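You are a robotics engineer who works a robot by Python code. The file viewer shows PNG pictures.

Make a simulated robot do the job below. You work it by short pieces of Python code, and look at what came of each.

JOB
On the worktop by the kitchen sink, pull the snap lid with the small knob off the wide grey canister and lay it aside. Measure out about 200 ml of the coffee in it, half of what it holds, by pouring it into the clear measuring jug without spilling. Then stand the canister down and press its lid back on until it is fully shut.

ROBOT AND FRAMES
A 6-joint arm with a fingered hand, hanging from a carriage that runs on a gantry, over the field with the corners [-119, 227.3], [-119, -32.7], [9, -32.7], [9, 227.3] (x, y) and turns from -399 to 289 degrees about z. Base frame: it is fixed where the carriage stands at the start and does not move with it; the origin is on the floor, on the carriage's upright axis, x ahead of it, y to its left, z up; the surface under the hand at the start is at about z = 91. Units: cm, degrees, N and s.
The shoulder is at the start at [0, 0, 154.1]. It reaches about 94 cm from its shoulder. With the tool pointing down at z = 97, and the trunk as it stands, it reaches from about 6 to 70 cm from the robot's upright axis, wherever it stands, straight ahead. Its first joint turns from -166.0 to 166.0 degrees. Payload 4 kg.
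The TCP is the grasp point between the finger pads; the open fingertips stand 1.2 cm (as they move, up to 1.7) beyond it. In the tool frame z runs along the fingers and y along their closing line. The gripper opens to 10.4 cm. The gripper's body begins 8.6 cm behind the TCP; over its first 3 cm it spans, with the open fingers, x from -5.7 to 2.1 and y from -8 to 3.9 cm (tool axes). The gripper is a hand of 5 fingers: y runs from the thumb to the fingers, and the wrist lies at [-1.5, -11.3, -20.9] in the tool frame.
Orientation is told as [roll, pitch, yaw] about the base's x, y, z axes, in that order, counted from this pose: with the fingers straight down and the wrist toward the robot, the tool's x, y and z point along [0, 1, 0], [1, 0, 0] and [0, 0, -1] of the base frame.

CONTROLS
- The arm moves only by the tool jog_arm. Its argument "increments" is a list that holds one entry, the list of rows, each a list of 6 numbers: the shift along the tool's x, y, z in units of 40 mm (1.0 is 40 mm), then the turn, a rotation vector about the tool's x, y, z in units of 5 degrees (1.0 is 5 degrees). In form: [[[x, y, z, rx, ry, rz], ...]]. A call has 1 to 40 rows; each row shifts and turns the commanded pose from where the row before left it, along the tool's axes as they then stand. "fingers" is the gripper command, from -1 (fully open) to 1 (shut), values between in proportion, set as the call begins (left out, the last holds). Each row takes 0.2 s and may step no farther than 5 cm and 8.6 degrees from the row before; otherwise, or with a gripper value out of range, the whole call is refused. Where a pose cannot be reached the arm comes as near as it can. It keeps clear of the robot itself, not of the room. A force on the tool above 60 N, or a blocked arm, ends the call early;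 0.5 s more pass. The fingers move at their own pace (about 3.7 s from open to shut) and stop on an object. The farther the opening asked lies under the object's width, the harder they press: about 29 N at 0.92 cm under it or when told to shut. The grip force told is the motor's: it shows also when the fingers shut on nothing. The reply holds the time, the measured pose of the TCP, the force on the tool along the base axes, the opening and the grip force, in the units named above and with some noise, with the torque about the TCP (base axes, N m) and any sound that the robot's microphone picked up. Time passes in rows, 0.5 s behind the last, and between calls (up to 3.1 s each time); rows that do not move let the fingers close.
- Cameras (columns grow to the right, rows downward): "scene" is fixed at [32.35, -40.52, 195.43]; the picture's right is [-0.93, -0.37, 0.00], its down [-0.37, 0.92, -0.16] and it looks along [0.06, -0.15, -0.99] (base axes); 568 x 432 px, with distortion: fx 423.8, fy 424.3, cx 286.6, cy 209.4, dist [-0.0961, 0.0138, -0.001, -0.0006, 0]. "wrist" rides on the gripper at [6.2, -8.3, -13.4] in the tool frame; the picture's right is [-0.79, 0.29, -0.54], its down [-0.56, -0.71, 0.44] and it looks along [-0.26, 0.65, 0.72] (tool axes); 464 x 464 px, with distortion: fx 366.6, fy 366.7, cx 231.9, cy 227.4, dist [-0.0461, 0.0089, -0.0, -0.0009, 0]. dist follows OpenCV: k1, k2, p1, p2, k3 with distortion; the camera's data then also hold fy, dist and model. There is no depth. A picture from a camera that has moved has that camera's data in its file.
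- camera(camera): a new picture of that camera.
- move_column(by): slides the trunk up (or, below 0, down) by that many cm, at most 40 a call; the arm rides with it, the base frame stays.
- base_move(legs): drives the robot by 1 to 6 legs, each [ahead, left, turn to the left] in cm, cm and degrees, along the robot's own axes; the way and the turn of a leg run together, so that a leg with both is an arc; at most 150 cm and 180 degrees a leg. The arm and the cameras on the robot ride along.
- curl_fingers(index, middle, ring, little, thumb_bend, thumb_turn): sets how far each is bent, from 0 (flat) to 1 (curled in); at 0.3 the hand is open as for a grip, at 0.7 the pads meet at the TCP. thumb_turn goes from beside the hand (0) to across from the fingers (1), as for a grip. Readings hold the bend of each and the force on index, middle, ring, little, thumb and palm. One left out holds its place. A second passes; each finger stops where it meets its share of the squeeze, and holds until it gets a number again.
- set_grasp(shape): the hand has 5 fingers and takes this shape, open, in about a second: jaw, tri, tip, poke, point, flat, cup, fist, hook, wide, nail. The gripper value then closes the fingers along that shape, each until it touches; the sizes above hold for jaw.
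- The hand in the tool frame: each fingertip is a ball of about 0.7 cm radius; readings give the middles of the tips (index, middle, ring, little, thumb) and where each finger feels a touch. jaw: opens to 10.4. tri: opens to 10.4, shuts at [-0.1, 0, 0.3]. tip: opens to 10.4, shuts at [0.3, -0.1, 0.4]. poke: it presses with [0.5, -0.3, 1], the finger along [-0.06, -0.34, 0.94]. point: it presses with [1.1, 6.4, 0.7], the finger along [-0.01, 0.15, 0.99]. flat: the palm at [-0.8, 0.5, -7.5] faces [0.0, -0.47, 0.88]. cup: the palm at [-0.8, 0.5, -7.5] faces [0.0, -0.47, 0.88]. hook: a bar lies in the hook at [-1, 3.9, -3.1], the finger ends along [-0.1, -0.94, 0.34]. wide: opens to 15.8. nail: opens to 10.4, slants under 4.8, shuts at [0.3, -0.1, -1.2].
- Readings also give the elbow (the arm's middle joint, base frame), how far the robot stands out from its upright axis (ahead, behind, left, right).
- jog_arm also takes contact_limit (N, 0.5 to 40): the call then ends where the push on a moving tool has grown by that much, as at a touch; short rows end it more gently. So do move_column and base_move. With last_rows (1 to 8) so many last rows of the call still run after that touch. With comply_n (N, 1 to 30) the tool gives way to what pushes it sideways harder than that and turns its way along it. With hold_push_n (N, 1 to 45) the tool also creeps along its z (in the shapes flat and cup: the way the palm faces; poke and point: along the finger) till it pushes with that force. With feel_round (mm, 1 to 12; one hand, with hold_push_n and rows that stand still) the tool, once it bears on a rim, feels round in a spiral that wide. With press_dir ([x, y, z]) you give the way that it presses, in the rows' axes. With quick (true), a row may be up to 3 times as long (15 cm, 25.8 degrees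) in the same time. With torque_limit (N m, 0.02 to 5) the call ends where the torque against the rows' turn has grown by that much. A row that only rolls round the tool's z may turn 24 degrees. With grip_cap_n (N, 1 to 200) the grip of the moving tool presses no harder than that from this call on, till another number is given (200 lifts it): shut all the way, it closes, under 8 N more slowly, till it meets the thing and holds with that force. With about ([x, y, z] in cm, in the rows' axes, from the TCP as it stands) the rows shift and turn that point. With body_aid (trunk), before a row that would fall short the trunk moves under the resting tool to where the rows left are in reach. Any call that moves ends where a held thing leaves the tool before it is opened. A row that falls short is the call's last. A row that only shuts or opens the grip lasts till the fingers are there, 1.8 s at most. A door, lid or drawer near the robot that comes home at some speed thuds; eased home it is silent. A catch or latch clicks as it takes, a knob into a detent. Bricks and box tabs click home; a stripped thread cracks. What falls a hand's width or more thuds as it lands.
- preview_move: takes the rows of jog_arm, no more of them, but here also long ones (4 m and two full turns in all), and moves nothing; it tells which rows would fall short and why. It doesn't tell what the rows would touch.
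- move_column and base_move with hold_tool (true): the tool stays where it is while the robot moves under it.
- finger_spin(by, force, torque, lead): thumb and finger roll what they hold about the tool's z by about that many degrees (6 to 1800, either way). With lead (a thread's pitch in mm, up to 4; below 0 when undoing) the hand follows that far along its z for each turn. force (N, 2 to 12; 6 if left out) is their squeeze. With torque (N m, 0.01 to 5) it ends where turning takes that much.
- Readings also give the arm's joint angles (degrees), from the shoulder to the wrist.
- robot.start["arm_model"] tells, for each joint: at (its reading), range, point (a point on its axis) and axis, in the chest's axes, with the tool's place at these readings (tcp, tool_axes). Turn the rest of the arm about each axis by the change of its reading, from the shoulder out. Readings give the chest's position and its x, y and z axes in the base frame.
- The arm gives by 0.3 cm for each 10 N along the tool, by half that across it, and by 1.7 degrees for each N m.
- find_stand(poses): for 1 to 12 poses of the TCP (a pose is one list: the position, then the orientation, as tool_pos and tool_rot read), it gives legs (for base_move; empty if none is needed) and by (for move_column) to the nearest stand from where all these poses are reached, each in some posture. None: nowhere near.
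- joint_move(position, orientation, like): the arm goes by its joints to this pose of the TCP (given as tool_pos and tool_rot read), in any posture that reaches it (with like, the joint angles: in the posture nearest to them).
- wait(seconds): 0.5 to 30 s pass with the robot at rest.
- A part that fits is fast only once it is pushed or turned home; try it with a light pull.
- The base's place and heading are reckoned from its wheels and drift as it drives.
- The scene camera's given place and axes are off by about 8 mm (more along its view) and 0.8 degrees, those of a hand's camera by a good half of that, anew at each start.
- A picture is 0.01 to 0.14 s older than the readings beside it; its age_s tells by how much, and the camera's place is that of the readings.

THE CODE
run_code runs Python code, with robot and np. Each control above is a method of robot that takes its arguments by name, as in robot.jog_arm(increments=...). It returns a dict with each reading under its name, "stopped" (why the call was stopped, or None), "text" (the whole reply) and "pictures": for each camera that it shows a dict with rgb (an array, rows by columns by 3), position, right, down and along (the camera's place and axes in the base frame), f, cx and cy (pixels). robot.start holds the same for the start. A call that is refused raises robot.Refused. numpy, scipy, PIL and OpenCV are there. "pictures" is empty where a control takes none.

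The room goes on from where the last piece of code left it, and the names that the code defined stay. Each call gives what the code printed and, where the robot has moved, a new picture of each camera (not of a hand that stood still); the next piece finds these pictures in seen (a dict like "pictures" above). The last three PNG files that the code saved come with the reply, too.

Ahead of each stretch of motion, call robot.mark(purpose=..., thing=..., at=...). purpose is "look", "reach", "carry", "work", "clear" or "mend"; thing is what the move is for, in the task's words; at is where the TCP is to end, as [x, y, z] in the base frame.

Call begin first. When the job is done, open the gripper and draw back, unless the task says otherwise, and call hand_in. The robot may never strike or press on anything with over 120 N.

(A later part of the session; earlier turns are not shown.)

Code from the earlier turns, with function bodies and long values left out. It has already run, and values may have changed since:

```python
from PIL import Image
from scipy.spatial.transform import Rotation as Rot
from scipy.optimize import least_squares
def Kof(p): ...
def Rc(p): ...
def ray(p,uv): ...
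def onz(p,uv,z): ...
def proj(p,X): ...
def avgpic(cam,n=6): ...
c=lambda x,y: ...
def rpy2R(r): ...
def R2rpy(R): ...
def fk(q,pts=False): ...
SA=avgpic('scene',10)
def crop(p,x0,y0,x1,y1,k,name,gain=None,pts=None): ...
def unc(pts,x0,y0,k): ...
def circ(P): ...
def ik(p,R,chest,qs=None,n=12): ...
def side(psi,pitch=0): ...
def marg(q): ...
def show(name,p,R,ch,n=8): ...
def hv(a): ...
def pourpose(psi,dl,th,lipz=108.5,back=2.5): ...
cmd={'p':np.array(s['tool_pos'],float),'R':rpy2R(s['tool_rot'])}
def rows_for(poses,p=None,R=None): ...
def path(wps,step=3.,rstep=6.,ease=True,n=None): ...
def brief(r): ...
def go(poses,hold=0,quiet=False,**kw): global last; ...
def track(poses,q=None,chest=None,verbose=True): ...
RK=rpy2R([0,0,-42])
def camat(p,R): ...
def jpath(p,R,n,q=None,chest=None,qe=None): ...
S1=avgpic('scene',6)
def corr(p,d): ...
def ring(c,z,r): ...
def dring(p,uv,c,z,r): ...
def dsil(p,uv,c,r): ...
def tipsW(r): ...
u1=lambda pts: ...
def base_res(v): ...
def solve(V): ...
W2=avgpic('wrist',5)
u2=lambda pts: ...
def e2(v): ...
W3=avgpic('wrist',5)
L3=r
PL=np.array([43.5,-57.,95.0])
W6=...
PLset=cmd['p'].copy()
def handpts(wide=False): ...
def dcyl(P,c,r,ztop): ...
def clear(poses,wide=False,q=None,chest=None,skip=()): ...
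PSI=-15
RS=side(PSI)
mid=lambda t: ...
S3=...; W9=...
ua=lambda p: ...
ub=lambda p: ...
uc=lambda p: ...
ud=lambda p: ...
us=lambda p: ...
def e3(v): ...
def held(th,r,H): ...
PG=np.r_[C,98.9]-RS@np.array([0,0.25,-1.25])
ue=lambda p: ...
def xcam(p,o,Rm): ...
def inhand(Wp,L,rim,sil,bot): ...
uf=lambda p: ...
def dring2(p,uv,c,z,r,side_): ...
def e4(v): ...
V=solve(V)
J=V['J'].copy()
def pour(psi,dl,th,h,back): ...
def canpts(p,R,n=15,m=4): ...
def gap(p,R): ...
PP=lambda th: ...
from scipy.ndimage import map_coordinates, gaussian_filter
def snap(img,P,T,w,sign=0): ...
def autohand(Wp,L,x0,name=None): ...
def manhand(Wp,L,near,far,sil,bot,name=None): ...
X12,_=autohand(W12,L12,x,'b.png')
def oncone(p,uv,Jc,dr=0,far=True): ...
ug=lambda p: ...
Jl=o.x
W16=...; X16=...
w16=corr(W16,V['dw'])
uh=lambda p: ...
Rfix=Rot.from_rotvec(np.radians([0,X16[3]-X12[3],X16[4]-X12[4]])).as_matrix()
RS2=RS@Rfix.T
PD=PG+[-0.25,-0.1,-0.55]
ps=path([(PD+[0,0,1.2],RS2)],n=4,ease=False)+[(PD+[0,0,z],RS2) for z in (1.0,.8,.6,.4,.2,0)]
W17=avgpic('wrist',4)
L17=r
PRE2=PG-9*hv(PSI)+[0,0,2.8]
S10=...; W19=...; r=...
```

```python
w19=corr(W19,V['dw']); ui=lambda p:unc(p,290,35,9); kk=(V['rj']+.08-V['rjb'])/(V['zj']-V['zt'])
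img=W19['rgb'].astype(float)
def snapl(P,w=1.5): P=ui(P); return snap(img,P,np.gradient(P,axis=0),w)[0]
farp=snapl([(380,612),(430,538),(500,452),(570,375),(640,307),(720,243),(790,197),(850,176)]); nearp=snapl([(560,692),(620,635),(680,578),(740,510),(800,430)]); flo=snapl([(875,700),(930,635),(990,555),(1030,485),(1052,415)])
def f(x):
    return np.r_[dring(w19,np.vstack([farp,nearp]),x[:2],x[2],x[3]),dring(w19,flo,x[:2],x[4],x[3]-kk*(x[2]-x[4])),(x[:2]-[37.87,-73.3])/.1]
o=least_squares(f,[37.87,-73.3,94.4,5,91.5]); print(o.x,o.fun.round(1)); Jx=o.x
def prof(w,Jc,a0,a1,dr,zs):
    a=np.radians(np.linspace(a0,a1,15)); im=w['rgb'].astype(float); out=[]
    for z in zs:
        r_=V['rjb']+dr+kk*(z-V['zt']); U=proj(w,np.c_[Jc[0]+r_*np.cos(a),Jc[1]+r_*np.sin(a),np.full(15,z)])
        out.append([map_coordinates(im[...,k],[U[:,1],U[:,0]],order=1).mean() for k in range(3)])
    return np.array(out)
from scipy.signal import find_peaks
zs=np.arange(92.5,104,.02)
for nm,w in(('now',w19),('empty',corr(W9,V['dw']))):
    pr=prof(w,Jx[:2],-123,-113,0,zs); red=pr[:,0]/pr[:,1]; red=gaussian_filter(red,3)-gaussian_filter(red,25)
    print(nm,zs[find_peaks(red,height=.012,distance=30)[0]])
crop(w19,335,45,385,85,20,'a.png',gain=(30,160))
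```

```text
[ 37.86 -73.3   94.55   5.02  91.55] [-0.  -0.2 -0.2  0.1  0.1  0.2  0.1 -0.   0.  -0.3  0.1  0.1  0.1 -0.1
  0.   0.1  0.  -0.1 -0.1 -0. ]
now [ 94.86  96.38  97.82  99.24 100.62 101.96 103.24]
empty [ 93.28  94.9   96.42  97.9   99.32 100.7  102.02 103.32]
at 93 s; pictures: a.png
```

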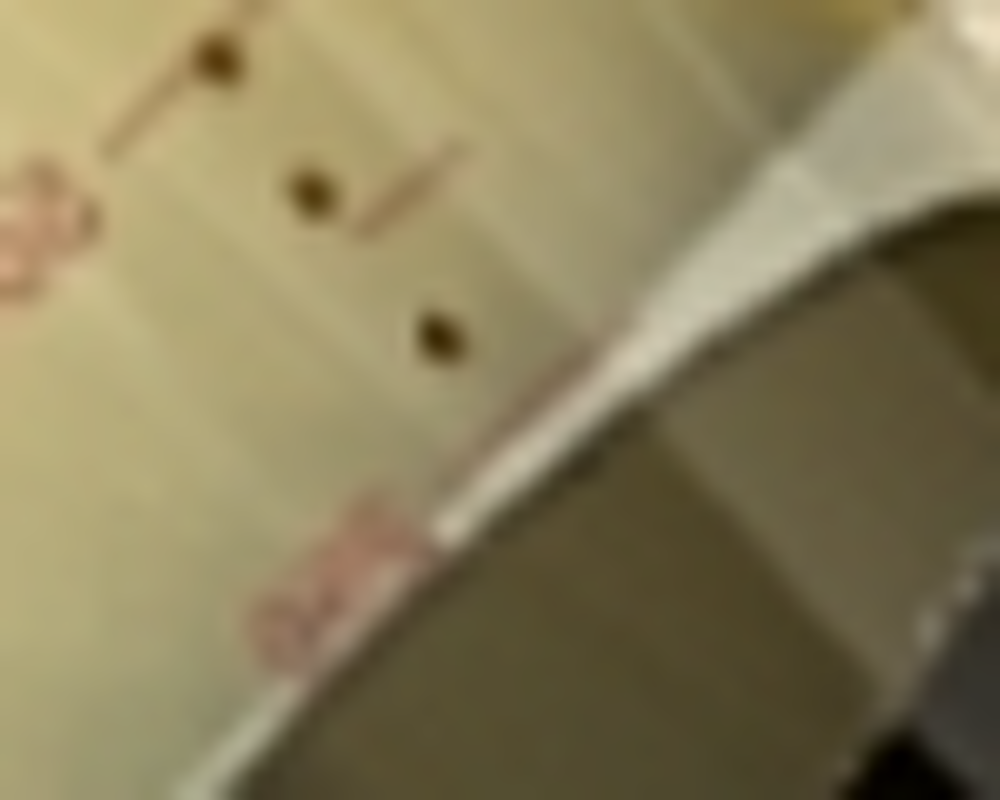

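```python
def fitcan(w,c0,oks,zr0=104.6):
    img=w['rgb'].astype(float); x=np.r_[c0,zr0]
    for ww in(6,3,2):
        v=w['position'][:2]-x[:2]; a0=np.arctan2(v[1],v[0]); b=np.arccos(V['rc']/np.linalg.norm(v))
        def get(a,z,ok,w_,r=V['rc']):
            U=proj(w,np.c_[x[0]+r*np.cos(a),x[1]+r*np.sin(a),z]); T=np.gradient(U,axis=0); m=np.array([ok(u) for u in U]); q,s_=snap(img,U[m],T[m],w_); return q[s_>3]
        z=np.linspace(104,92,50); sil=np.vstack([get(np.full(50,a0+sg*b),z,oks,ww) for sg in(1,-1)])
        near=get(a0+np.linspace(-b+.4,b-.4,30),np.full(30,x[2]),lambda u:True,ww,V['ri']); far=get(a0+np.linspace(b+.3,2*np.pi-b-.3,30),np.full(30,x[2]),lambda u:True,ww)
        o=least_squares(lambda x:np.r_[dsil(w,sil,x[:2],V['rc']),dring2(w,near,x[:2],x[2],V['ri'],'near'),dring2(w,far,x[:2],x[2],V['rc']-.07,'far')],x,loss='soft_l1'); x=o.x
    return x,np.sqrt(np.mean(o.fun**2)).round(2)
oks=lambda u:(u[1]<330 and u[0]<260) or (u[1]>350 and u[0]<170)
print(fitcan(corr(W9,V['dw']),V['C2'],oks),fitcan(w19,V['C2']+[.1,0],oks))
def fitdisc(w,c0,z,r,arc=(0,360),ws=(3,2),fixr=False):
    x=np.r_[c0,r]; img=w['rgb'].astype(float); a=np.radians(np.linspace(*arc,70))
    for ww in ws:
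        U=proj(w,np.c_[x[0]+x[2]*np.cos(a),x[1]+x[2]*np.sin(a),np.full(70,z)]); q,s_=snap(img,U,np.gradient(U,axis=0),ww)
        o=least_squares(lambda x:np.r_[dring(w,q[s_>3],x[:2],z,x[2]),(x[2]-r)*(100 if fixr else 0)],x,loss='soft_l1',f_scale=.4); x=o.x
    return x
print('scene rim',fitdisc(corr(S3,V['ds']),V['C2'],104.6,5.1),fitdisc(corr(S10,V['ds']),V['C2'],104.6,5.1))
print('scene lid on',fitdisc(corr(SA,V['ds']),V['C'],104.3,5.45),V['C'],'lid aside',fitdisc(corr(S10,V['ds']),PL[:2],92.3,5.45))
robot.mark(purpose='reach',thing='the small knob of the snap lid',at=PLset.tolist())
ps=path([([39.5,-42,103.5],mid(.8)),([40,-51,103.5],mid(.3)),(PLset+[0,0,3.2],RK)],step=2.5,rstep=6)
clear(ps[:-2]); print(robot.preview_move(increments=[rows_for(ps)])['text'].split('\n')[0])
r=robot.set_grasp(shape='tri'); last=r
r=go(ps,fingers=0.1)
W20=avgpic('wrist',5); L20=r; w20=corr(W20,V['dw'])
dz=V['zt']-V['zl']
crop(w20,60,200,320,460,4,'a.png',pts=np.vstack([ring(PL[:2],V['zk']+dz,1.05)[::5],ring(PL[:2],V['zs']+dz,V['rl']),ring(PL[:2],V['zl']+dz,V['rl']),tipsW(r)]))
```

```text
(array([ 51.69, -41.78, 104.69]), np.float64(0.48)) (array([ 51.81, -41.72, 104.59]), np.float64(0.51))
scene rim [ 51.72 -41.88   5.07] [ 51.88 -41.83   5.08]
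scene lid on [ 51.71 -41.93   5.49] [ 51.69 -41.97] lid aside [ 43.52 -56.91   5.55]
err 0.0 min [ 38.  -3.  59. -52. -62.  11.] max [ 69.  42. 102.  13.   0.  90.] dq 9.8
{'can': (4.3, 0, 14), 'jug': (2.9, 18, 0), 'bottle': (6.4, 20, 8), 'lid': (4.6, 20, 11), 'top': (4.3, 0, 2), 'tap': (17.4, 16, 24)}
every row is in reach
time: 98.5
tool_pos: [43.46, -57.06, 98.12]
tool_rot: [0.2, -0.2, -42.1]
contact_force: [0.0, -0.2, 1.3]
wrist_torque: [0.01, 0.01, -0.01]
width: 4.57
grip_force: 0.0
shape: tri
bend: [0.52, 0.52, 0.95, 0.96, 0.54, 1.0]
finger forces: [0.0, 0.0, 0.0, 0.0, 0.1, 0.0]
fingertips: [[0.86, 3.09, 0.41], [-1.04, 3.09, 0.39], [-2.65, -0.66, -5.48], [-4.16, -1.07, -6.18], [0.07, -3.08, 0.21]]
joint angles: [59.0, 43.9, 0.0, 55.1, -22.0, -61.3, 6.1]
joints allow a turn about the tool's z of: [60.0, -20.0]
chest position: [0.01, -0.05, 142.23]
at 99 s; pictures: scene, wrist, a.png
```

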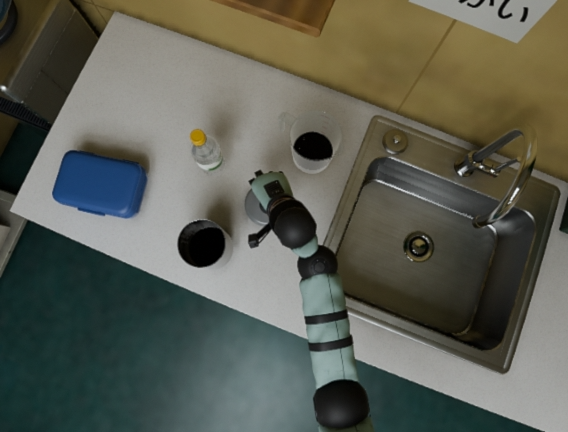

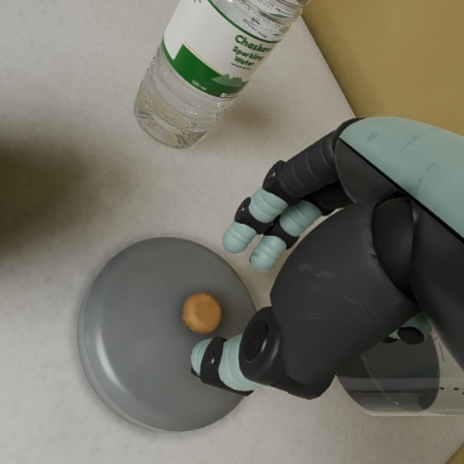

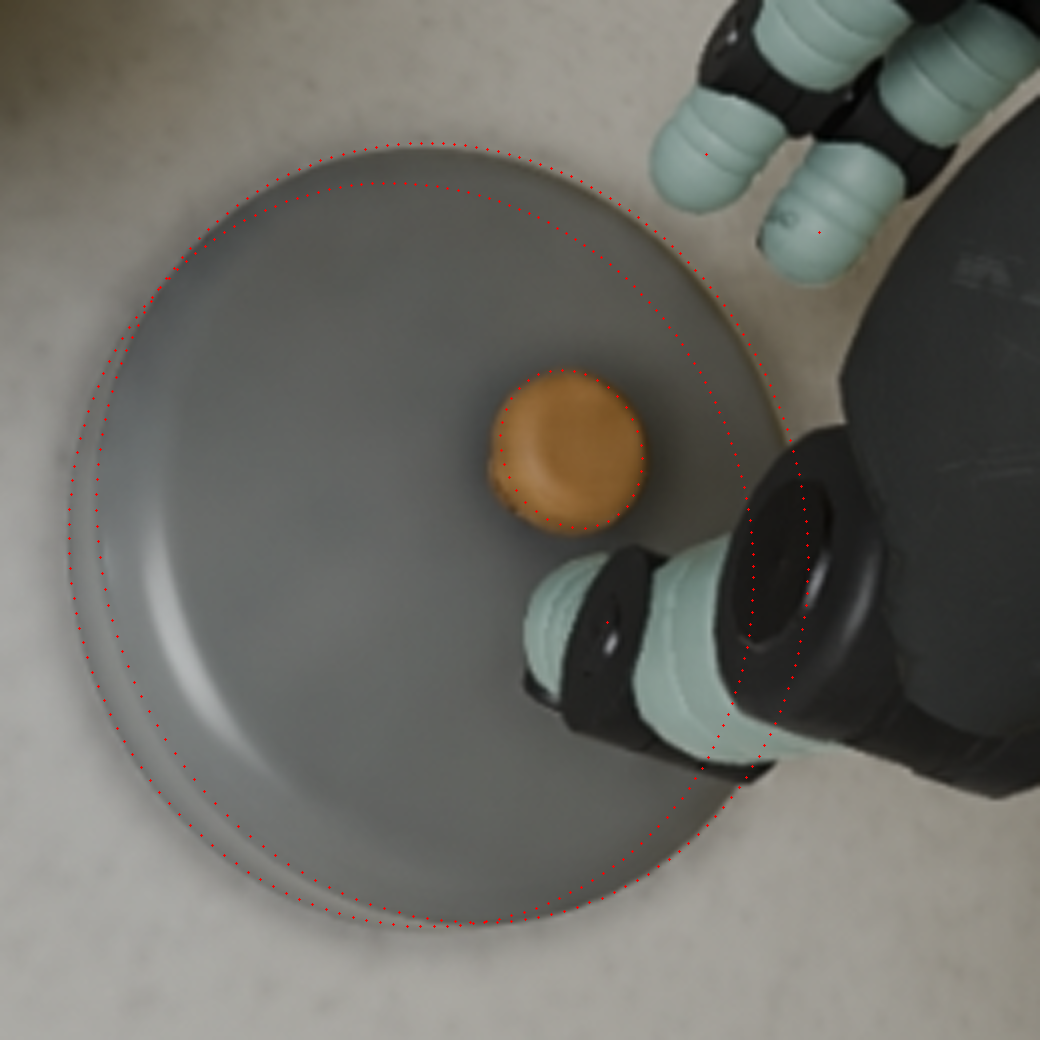

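```python
r=go(path([(PLset+[0,0,.15],RK)],step=1.),fingers=0.3)
r=go([],hold=7,fingers=1.0,grip_cap_n=20)
W21=avgpic('wrist',5); L21=r
C3=np.array([51.85,-41.8])
if r['width']>0.6 and r['grip_force']>8:
    robot.mark(purpose='carry',thing='the snap lid back onto the canister',at=[C3[0],C3[1],107.1])
    r=robot.move_column(by=12); last=r; cmd['p']=cmd['p']+[0,0,12]; brief(r)
    W22=avgpic('wrist',5); L22=r
    Image.fromarray(np.vstack([np.hstack([w['rgb'][190:440,70:320] for w in ws_]) for ws_ in((W3,W6),(W21,W22))])).resize((1000,1000),Image.BICUBIC).save('a.png')
```

```text
time: 99.7
tool_pos: [43.46, -57.04, 95.22]
tool_rot: [0.3, -0.3, -42.3]
contact_force: [0.2, 0.2, 0.4]
wrist_torque: [0.02, 0.02, 0.0]
width: 3.57
grip_force: 0.0
shape: tri
bend: [0.56, 0.56, 0.95, 0.96, 0.57, 1.0]
finger forces: [0.0, 0.0, 0.1, 0.0, 0.0, 0.0]
fingertips: [[0.78, 2.55, 0.37], [-0.94, 2.59, 0.42], [-2.65, -0.66, -5.48], [-4.18, -0.99, -6.21], [0.0, -2.61, 0.36]]
joint angles: [58.6, 43.6, 0.0, 50.3, -18.6, -56.5, 2.6]
joints allow a turn about the tool's z of: [50.0, -20.0]
chest position: [0.01, -0.05, 142.23]
time: 102.3
tool_pos: [43.45, -57.03, 95.21]
tool_rot: [0.3, -0.2, -42.3]
contact_force: [-0.3, -0.2, 0.1]
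mean force: [-0.02, -0.1, 0.41]
wrist_torque: [-0.02, 0.03, -0.01]
width: 1.37
grip_force: 13.7
shape: tri
bend: [0.64, 0.66, 1.0, 1.0, 0.63, 1.0]
finger forces: [8.2, 4.5, 0.1, 0.0, 12.5, 0.0]
fingertips: [[0.69, 1.41, 0.44], [-1.08, 1.26, 0.23], [-2.74, -0.62, -6.48], [-4.35, -0.73, -6.97], [0.0, -1.52, 0.15]]
touch: [[0.44, 0.92, 0.4], [-0.73, 0.92, 0.37], -, -, [0.01, -1.01, 0.35]]
joint angles: [58.6, 43.6, 0.0, 50.3, -18.6, -56.5, 2.6]
joints allow a turn about the tool's z of: [50.0, -20.0]
chest position: [0.01, -0.05, 142.23]
time: 104.3
tool_pos: [43.41, -57.03, 107.21]
tool_rot: [0.3, -0.2, -42.3]
contact_force: [-0.7, -1.1, -0.6]
wrist_torque: [-0.01, 0.01, -0.02]
width: 1.16
grip_force: 14.2
shape: tri
bend: [0.65, 0.66, 1.0, 1.0, 0.64, 1.0]
finger forces: [8.3, 4.9, 0.0, 0.1, 11.4, 0.1]
fingertips: [[0.65, 1.32, 0.38], [-0.98, 1.26, 0.45], [-2.72, -0.35, -6.62], [-4.36, -0.77, -6.98], [-0.07, -1.56, 0.38]]
touch: [[0.48, 0.96, 0.37], [-0.67, 0.95, 0.34], -, -, [-0.07, -1.15, 0.44]]
joint angles: [58.6, 43.6, 0.0, 50.3, -18.6, -56.5, 2.6]
chest position: [0.03, 0.01, 154.22]
at 104 s; pictures: scene, wrist, a.png
```

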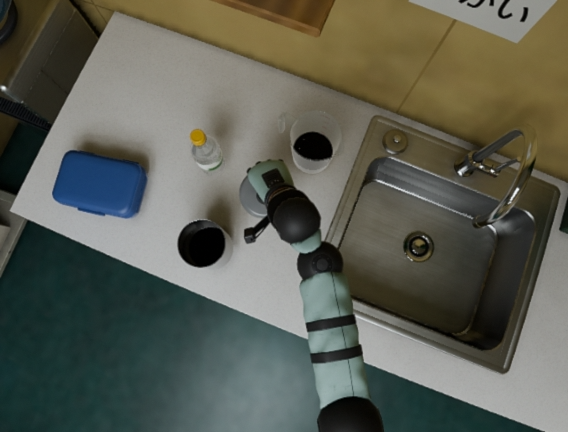

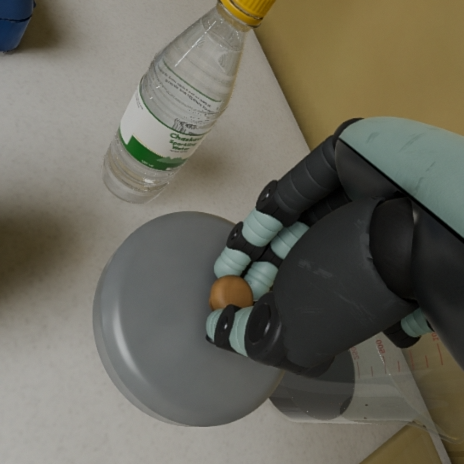

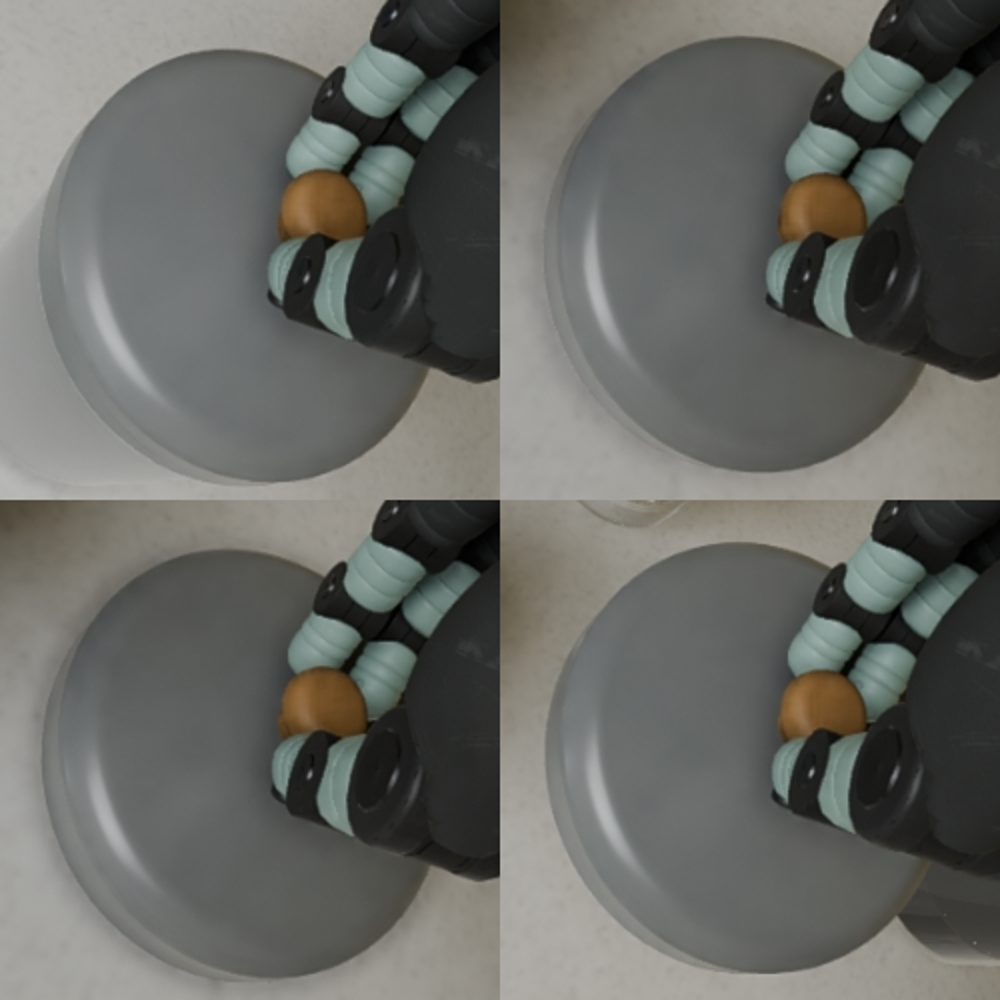

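```python
r=go(path([([44.8,-54.5,110],RK),([48.5,-48,111.3],RK),([C3[0],C3[1]-.1,110.4],RK)],step=2.))
W23=avgpic('wrist',8); L23=r
dS=V['zs']-V['zl']-.12; dK=V['zk']-V['zl']
def fitlid(Wp,x0,name=None,ws=(6,3,2,1.5)):
    w=corr(Wp,V['dw']); img=w['rgb'].astype(float); x=np.array(x0,float); Z=np.zeros(2)
    cam=lambda x:xcam(w,x[:3],Rot.from_rotvec(np.radians([x[3],x[4],0])).as_matrix())
    for ww in ws:
        c=cam(x); a0=np.arctan2(c['position'][1],c['position'][0]); b=np.arccos(V['rl']/np.linalg.norm(c['position'][:2]))
        def get(a,z,r,ok,th=1.2):
            U=proj(c,np.c_[r*np.cos(a),r*np.sin(a),np.full(len(a),z)]); T=np.gradient(U,axis=0); m=np.array([ok(u) for u in U]); q,s_=snap(img,U[m],T[m],ww); return q[s_>th]
        far=get(a0+np.linspace(b+.15,2*np.pi-b-.15,80),dS,V['rl'],lambda u:u[0]<222 or u[1]>400)
        near=get(a0+np.linspace(-b+.05,b-.05,40),0,V['rl'],lambda u:True)
        kc=proj(c,[0,0,dK])[0]
        kn=get(np.linspace(0,2*np.pi,50),dK,1.13,lambda u:u[1]<kc[1]+2 or (u[0]>kc[0] and u[1]<kc[1]+8))
        f=lambda x:np.r_[dring(cam(x),far,Z,dS,V['rl']),dring(cam(x),near,Z,0,V['rl']),dring(cam(x),kn,Z,dK,1.13)]
        o=least_squares(f,x,loss='soft_l1',f_scale=.6); x=o.x
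    if name: crop(cam(x),30,170,330,464,3,name,pts=np.vstack([ring(Z,0,V['rl'])[::2],ring(Z,dS,V['rl'])[::2],ring(Z,dK,1.13)[::5]]))
    print(x,'rms',np.sqrt(np.mean(o.fun**2)).round(2)); return x
g0=lambda L:np.r_[np.array(L['tool_pos'])-[0,0,4.],0,0]
XL2=fitlid(W2,np.r_[V['C'],V['zl'],0,0]); XL20=fitlid(W20,np.r_[PL[:2],V['zt'],0,0]); XL3=fitlid(W3,g0(L3)); XL21=fitlid(W21,g0(L21)); XL22=fitlid(W22,g0(L22)); XL23=fitlid(W23,g0(L23)+XL22-g0(L22),'a.png')
crop(corr(W23,V['dw']),20,200,280,460,4,'b.png',gain=(40,200),pts=np.vstack([ring(C3,104.6,V['rc'])[::2],ring(C3,V['zt'],V['rc'])[::2]]))
```

```text
time: 107.4
tool_pos: [51.69, -41.99, 110.27]
tool_rot: [-0.1, 0.0, -42.2]
contact_force: [-0.1, 0.4, -0.3]
wrist_torque: [0.02, 0.02, 0.0]
width: 1.17
grip_force: 19.7
shape: tri
bend: [0.66, 0.68, 1.0, 1.0, 0.64, 1.0]
finger forces: [11.8, 7.0, 0.1, 0.0, 17.8, 0.0]
fingertips: [[0.65, 1.32, 0.38], [-1.0, 1.03, 0.3], [-2.72, -0.35, -6.62], [-4.36, -0.77, -6.98], [-0.04, -1.49, 0.27]]
touch: [[0.52, 0.89, 0.24], [-0.7, 0.84, 0.32], -, -, [-0.01, -0.96, 0.41]]
joint angles: [39.2, 32.5, 0.0, 76.1, 5.8, -71.4, -3.2]
joints allow a turn about the tool's z of: [0.0, 0.0]
chest position: [0.03, 0.01, 154.23]
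[ 51.71 -41.98 103.31  -0.33  -1.51] rms 0.33
[ 43.47 -56.97  91.2   -0.36  -1.13] rms 0.3
[ 51.83 -41.77 103.36   0.23  -0.65] rms 0.37
[ 43.43 -57.04  91.18   0.36  -0.56] rms 0.37
[ 43.62 -57.13 103.    -3.05  -3.97] rms 0.34
[ 52.01 -42.21 106.42  -4.56  -5.57] rms 0.32
at 107 s; pictures: scene, wrist, a.png, b.png
```

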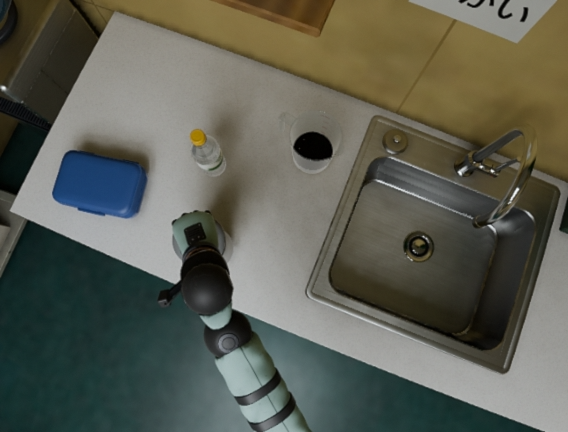

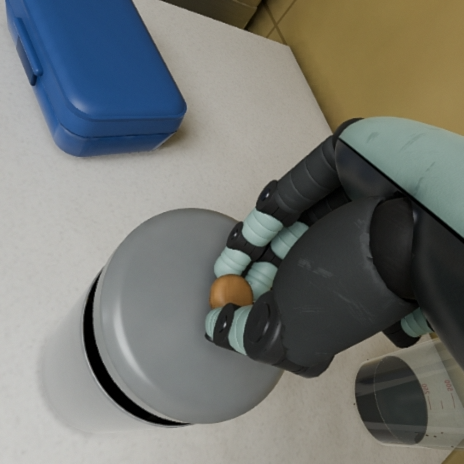

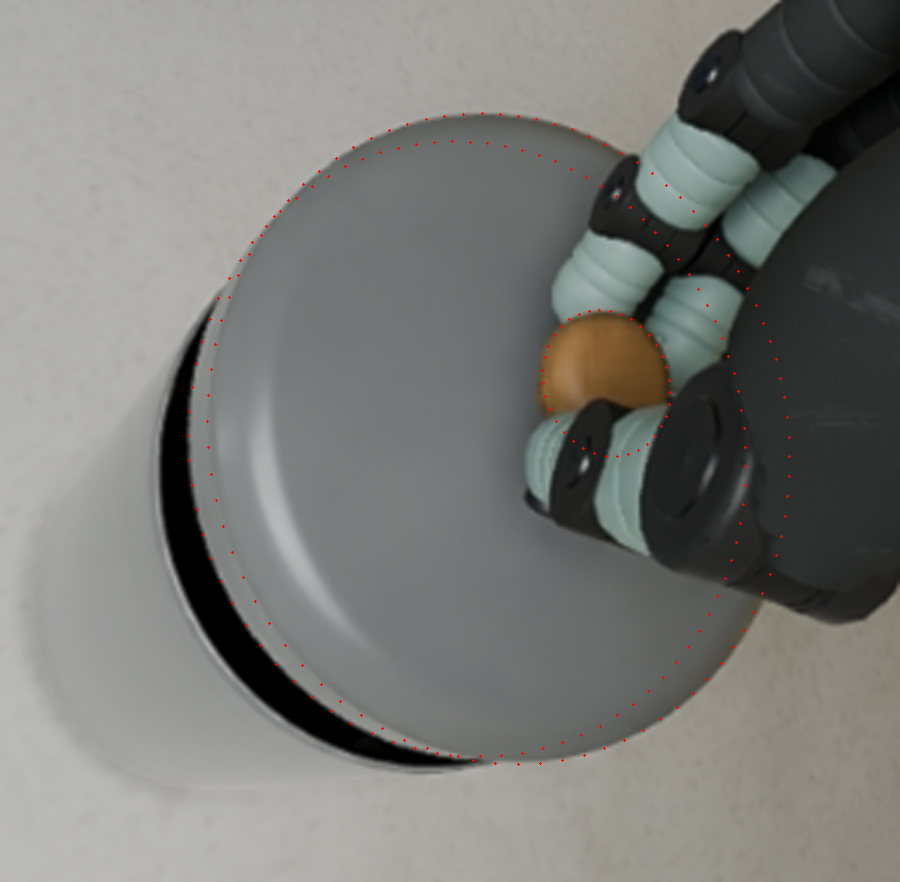

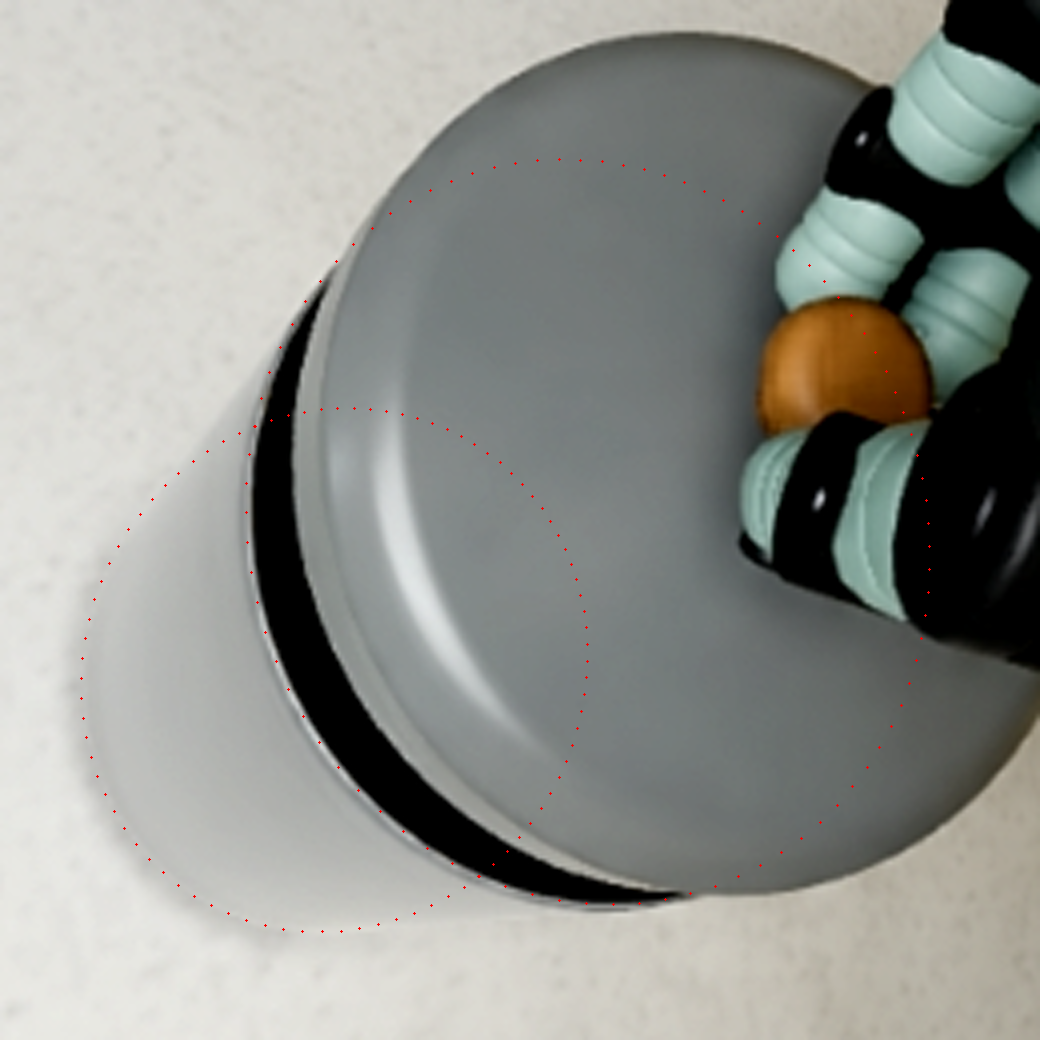

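```python
w23=corr(W23,V['dw'])
a0=np.degrees(np.arctan2(*(w23['position'][:2]-C3)[::-1]))
cr=fitdisc(w23,C3,104.6,5.11,(a0-60,a0+60),fixr=True); print('rim',cr)
C3=(C3+cr[:2])/2
BI=np.array([0,-0.95])
def lidto(XL,z,c=None):
    D=Rot.from_rotvec(-np.radians(np.r_[XL[3:]-BI,0])).as_matrix()
    return np.r_[C3 if c is None else c,z]+D@(cmd['p']-XL[:3]),D@cmd['R']
tg=lidto(XL23,105.15); print(tg[0],R2rpy(tg[1]))
ps=path([tg],n=5); track(ps+[(tg[0]-[0,0,3],tg[1])])
r=go(ps)
W24=avgpic('wrist',8); L24=r
XL24=fitlid(W24,np.r_[C3,105.15,BI],'a.png')
```

```text
rim [ 51.79 -41.75   5.13]
[ 51.98 -41.78 109.14] [  0.3    6.49 -41.98]
err 0.0 min [ 39.  33.  64.   3. -75.  -3.] max [ 40.  37.  75.   5. -70.  -0.] dq 4.8
time: 108.8
tool_pos: [51.88, -41.92, 109.02]
tool_rot: [0.6, 6.3, -42.2]
contact_force: [0.2, 0.4, -0.3]
wrist_torque: [0.03, -0.01, -0.01]
width: 1.16
grip_force: 19.7
shape: tri
bend: [0.65, 0.67, 1.0, 1.0, 0.64, 1.0]
finger forces: [12.3, 6.5, 0.0, 0.0, 17.3, 0.1]
fingertips: [[0.65, 1.32, 0.38], [-1.02, 1.17, 0.3], [-2.72, -0.35, -6.62], [-4.36, -0.77, -6.98], [-0.04, -1.49, 0.27]]
touch: [[0.48, 0.89, 0.31], [-0.62, 0.72, 0.25], -, -, [0.0, -1.03, 0.38]]
joint angles: [39.7, 36.5, 0.0, 68.9, 3.0, -74.7, -0.6]
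joints allow a turn about the tool's z of: [0.0, 0.0]
chest position: [0.03, 0.01, 154.23]
[ 51.85 -41.68 105.22   0.25  -1.22] rms 0.32
at 109 s; pictures: scene, wrist, a.png
```

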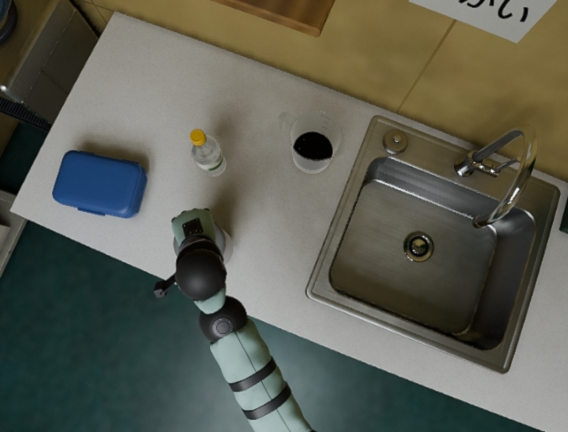

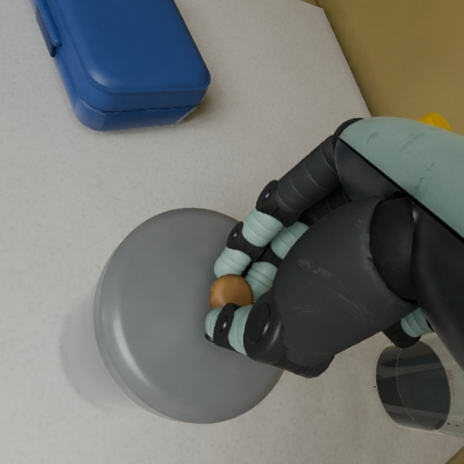

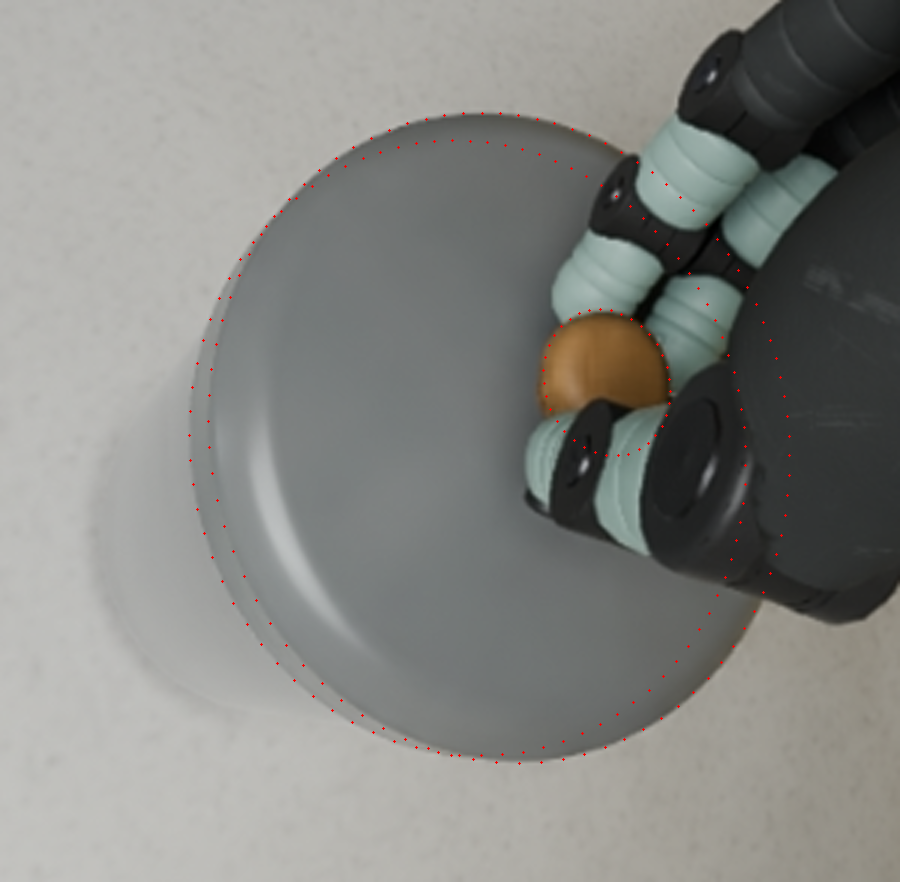

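```python
p0=cmd['p'].copy(); RL=cmd['R'].copy()
robot.mark(purpose='work',thing='press the snap lid shut on the canister',at=(p0-[0,0,2.1]).tolist())
ps=[(p0+[-.02,-.07,-z],RL) for z in np.arange(.25,2.4,.2)]
r=go(ps,contact_limit=5)
cmd['p']=np.r_[ps[-1][0][:2],r['tool_pos'][2]] if r['stopped'] else cmd['p']; cmd['R']=RL
W25=avgpic('wrist',8); L25=r
XL25=fitlid(W25,XL24+[0,0,r['tool_pos'][2]-L24['tool_pos'][2],0,0],'a.png')
```

```text
time: 111.6
tool_pos: [51.92, -41.95, 107.29]
tool_rot: [0.6, 6.3, -42.2]
contact_force: [-0.9, 0.0, -0.4]
wrist_torque: [-0.02, 0.0, -0.01]
width: 1.15
grip_force: 20.4
shape: tri
bend: [0.66, 0.67, 1.0, 1.0, 0.64, 1.0]
finger forces: [12.3, 6.7, 0.1, 0.0, 17.3, 0.0]
fingertips: [[0.65, 1.32, 0.38], [-1.03, 1.1, 0.28], [-2.72, -0.35, -6.62], [-4.36, -0.77, -6.98], [-0.04, -1.49, 0.27]]
touch: [[0.49, 0.92, 0.3], [-0.68, 0.81, 0.34], -, -, [0.03, -1.11, 0.4]]
joint angles: [39.9, 36.2, 0.0, 66.1, 2.3, -71.6, 0.0]
joints allow a turn about the tool's z of: [0.0, 0.0]
chest position: [0.03, 0.01, 154.22]
heard: snap
stopped in row 11: the force on the tool changed by as much as was asked; the commanded pose now lies on the row's line, as far along as the tool got
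[ 51.98 -41.89 103.36   0.39  -0.82] rms 0.3
at 112 s; pictures: scene, wrist, a.png
```

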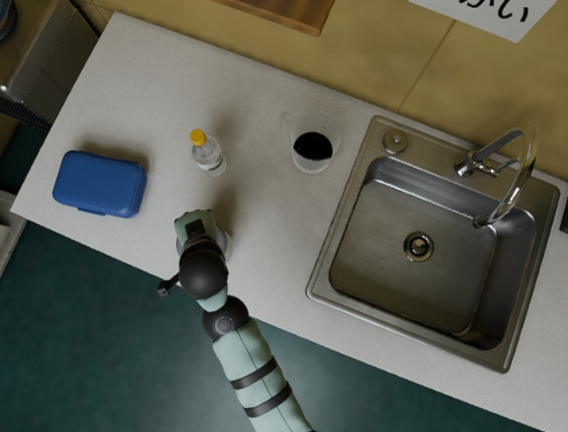

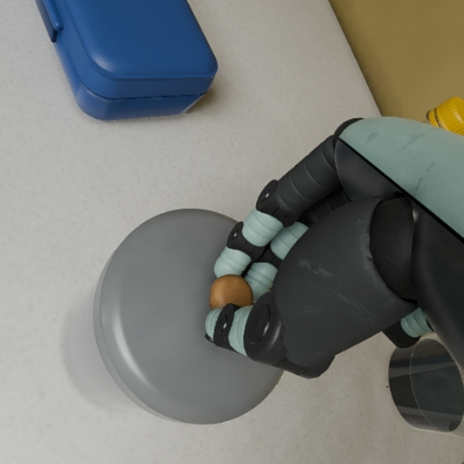

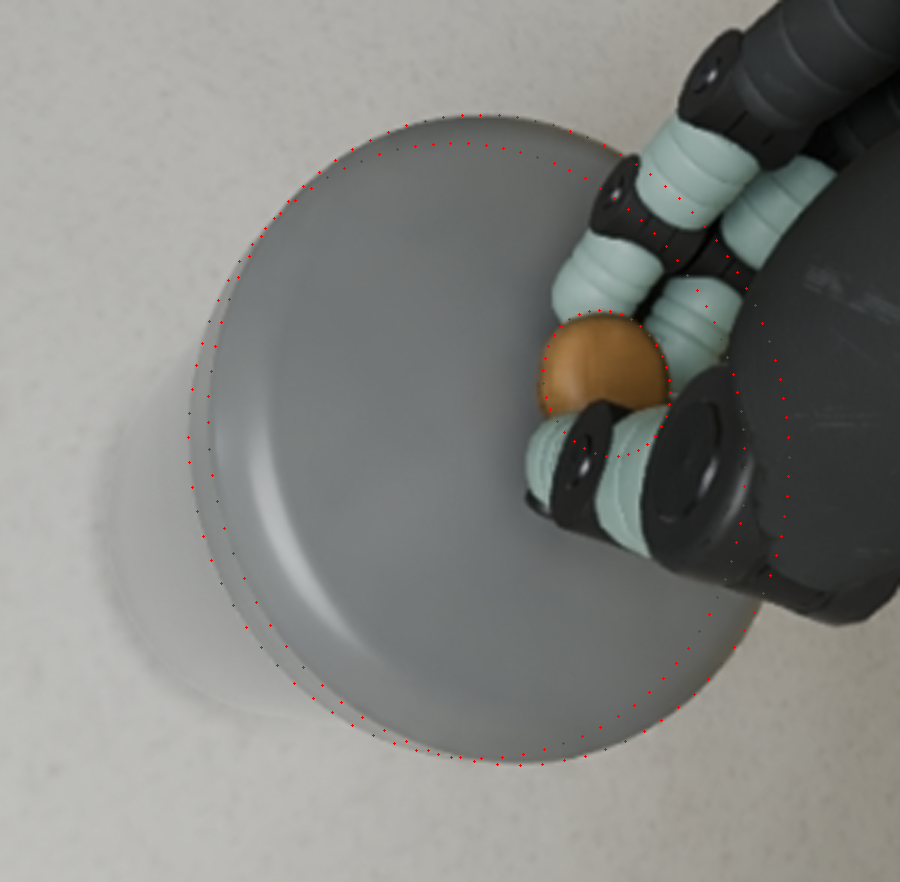

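```python
p1=cmd['p'].copy()
ps=[(p1-[0,0,z],RL) for z in (.15,.3,.42,.52,.6)]
r=go(ps,contact_limit=14,hold=3)
cmd['p']=np.r_[p1[:2],r['tool_pos'][2]] if r['stopped'] else cmd['p']; cmd['R']=RL
W26=avgpic('wrist',8); L26=r
XL26=fitlid(W26,XL25)
```

```text
time: 113.3
tool_pos: [51.93, -42.13, 107.11]
tool_rot: [0.6, 6.3, -42.2]
contact_force: [-2.9, 0.9, 7.8]
mean force: [-2.93, 1.44, 7.91]
wrist_torque: [0.09, 0.09, -0.03]
width: 1.26
grip_force: 20.1
shape: tri
bend: [0.66, 0.68, 1.0, 1.0, 0.63, 1.0]
finger forces: [10.5, 6.1, 0.0, 0.1, 21.7, 0.0]
fingertips: [[0.72, 1.16, 0.35], [-1.03, 1.1, 0.28], [-2.72, -0.35, -6.62], [-4.36, -0.71, -7.11], [-0.13, -1.66, 0.33]]
touch: [[0.49, 0.94, 0.23], [-0.72, 0.83, 0.2], -, -, [0.01, -1.17, 0.34]]
joint angles: [39.8, 36.3, 0.0, 65.7, 2.4, -71.3, 0.0]
joints allow a turn about the tool's z of: [0.0, 0.0]
chest position: [0.04, -0.0, 154.23]
[ 51.96 -41.86 103.45   0.32  -0.88] rms 0.31
at 113 s; pictures: scene, wrist
```

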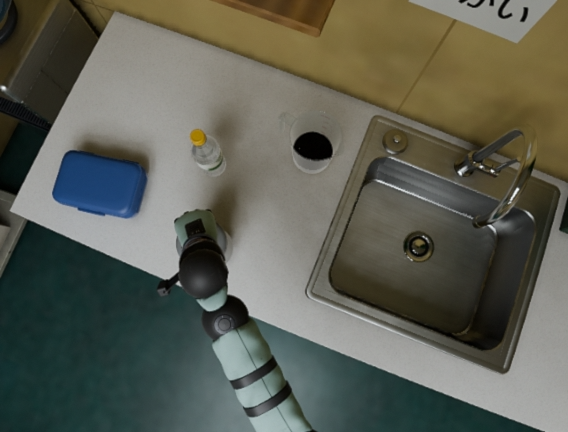

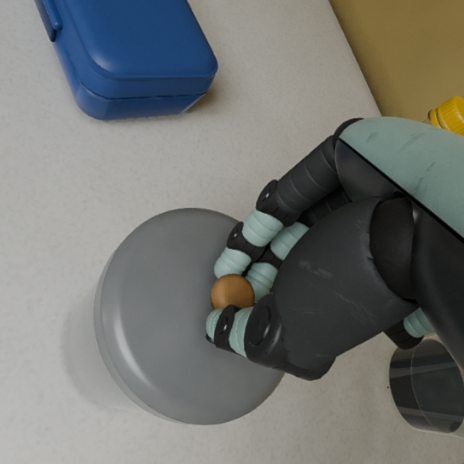

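```python
END=np.array([43,-40,116.])
robot.mark(purpose='clear',thing='the shut canister',at=END.tolist())
r=go([(p1-[0,0,z],RL) for z in (.4,.25,.15,.15,.15,.15)],fingers=0.1,quiet=True); print(r['width'],r['contact_force'],[l for l in r['text'].split('\n') if 'heard' in l])
ps=path([(p1+[0,0,3.5],rpy2R([0,5,-42])),(END,rpy2R([0,-3,-43]))],step=2.)
track(ps); t=robot.preview_move(increments=[rows_for(ps)])['text']; print(t.split('\n')[0])
if r['width']>3.5 and t.startswith('every row'):
    r=go(ps,fingers=-1)
    W27=avgpic('wrist',8); S11=avgpic('scene',8); w27=corr(W27,V['dw'])
    cs=fitdisc(corr(S11,V['ds']),C3,104.3,5.45); print('lid in scene',cs)
    crop(w27,20,130,270,380,4,'a.png',pts=np.vstack([ring(cs[:2],V['zl'],V['rl'])[::2],ring(cs[:2],V['zs']-.1,V['rl'])[::2],ring(cs[:2],V['zt'],V['rc'])[::2],ring(cs[:2],V['zk'],1.1)[::6]]))
    Image.fromarray(np.clip(np.abs(S11['rgb'].astype(int)-S1['rgb'])*4,0,255).astype(np.uint8)).resize((1136,864)).save('b.png')
```

```text
4.67 [0.4, 0.0, -0.1] []
err 0.22 min [ 39.  24.  67. -15. -85. -33.] max [ 45.  36. 102.  36. -72.  13.] dq 42.6
every row is in reach
time: 117.7
tool_pos: [42.95, -40.08, 115.92]
tool_rot: [0.3, -3.3, -43.3]
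contact_force: [-0.9, 0.2, -0.4]
wrist_torque: [0.01, -0.04, 0.01]
width: 9.73
grip_force: 0.0
shape: tri
bend: [0.3, 0.3, 0.95, 0.96, 0.34, 0.98]
finger forces: [0.0, 0.0, 0.1, 0.0, 0.0, 0.1]
fingertips: [[1.11, 5.81, 0.32], [-1.06, 6.0, 0.48], [-2.59, -0.8, -5.64], [-4.18, -0.81, -6.13], [-0.02, -5.99, 0.1]]
joint angles: [53.5, 27.5, 0.0, 98.7, -61.5, -82.2, 53.6]
joints allow a turn about the tool's z of: [0.0, -10.0]
chest position: [0.02, 0.01, 154.23]
lid in scene [ 52.04 -41.89   5.42]
at 118 s; pictures: scene, wrist, a.png, b.png
```

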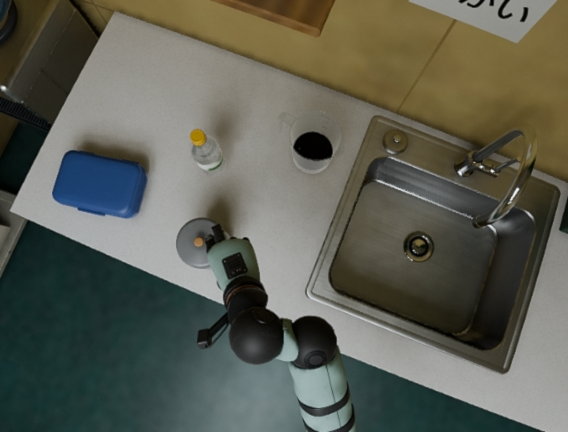

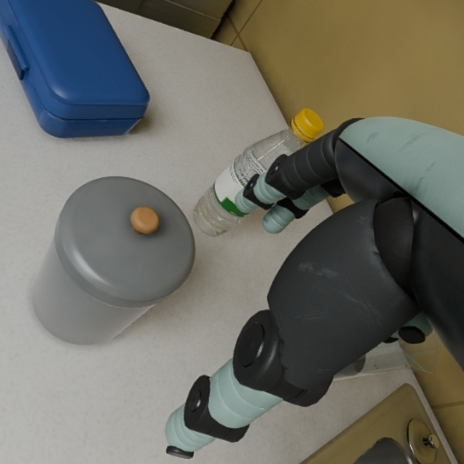

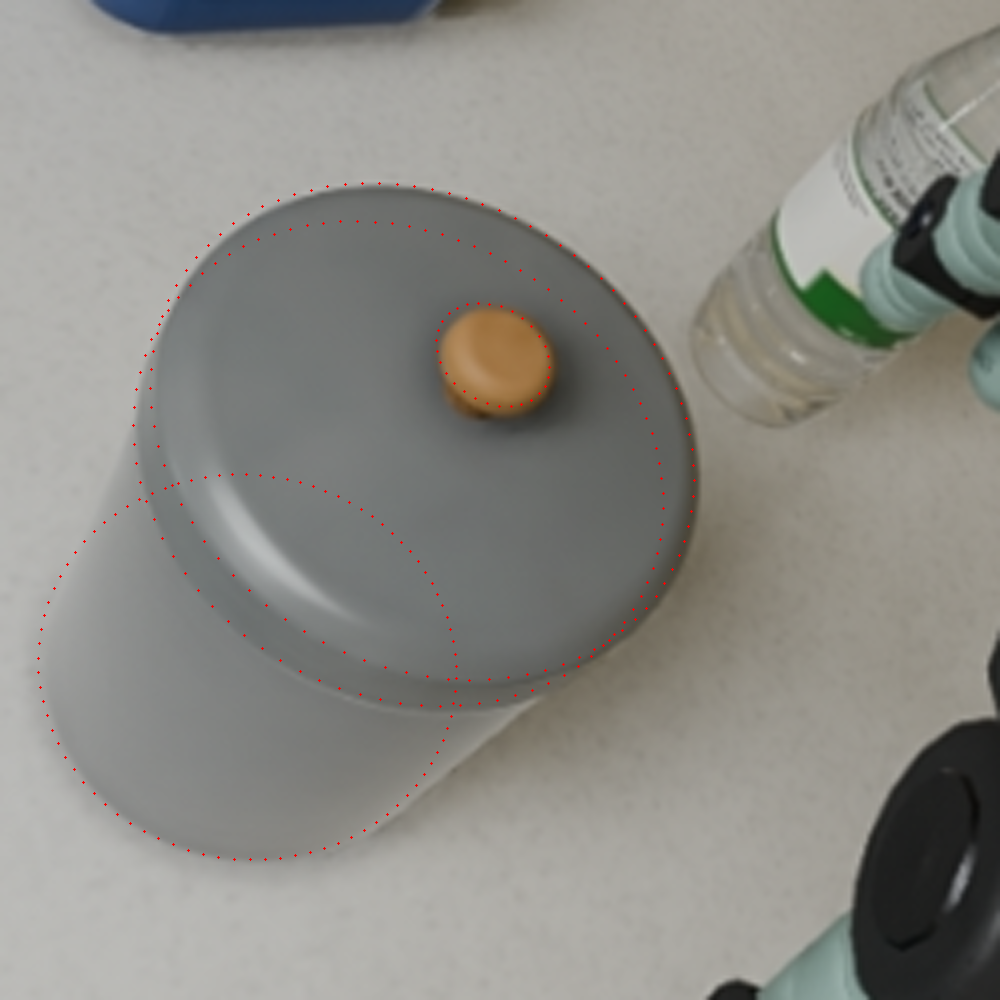

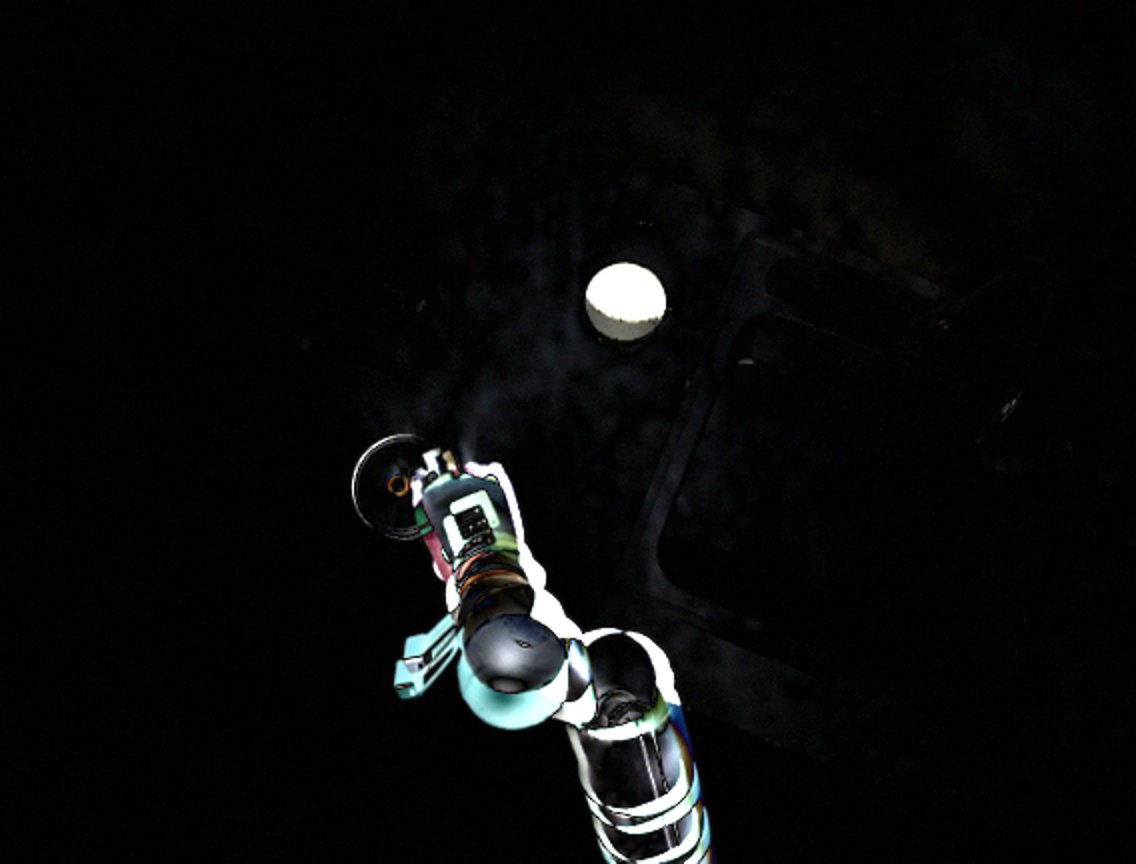

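Request:
hand_in()

```text
Handed in.
```

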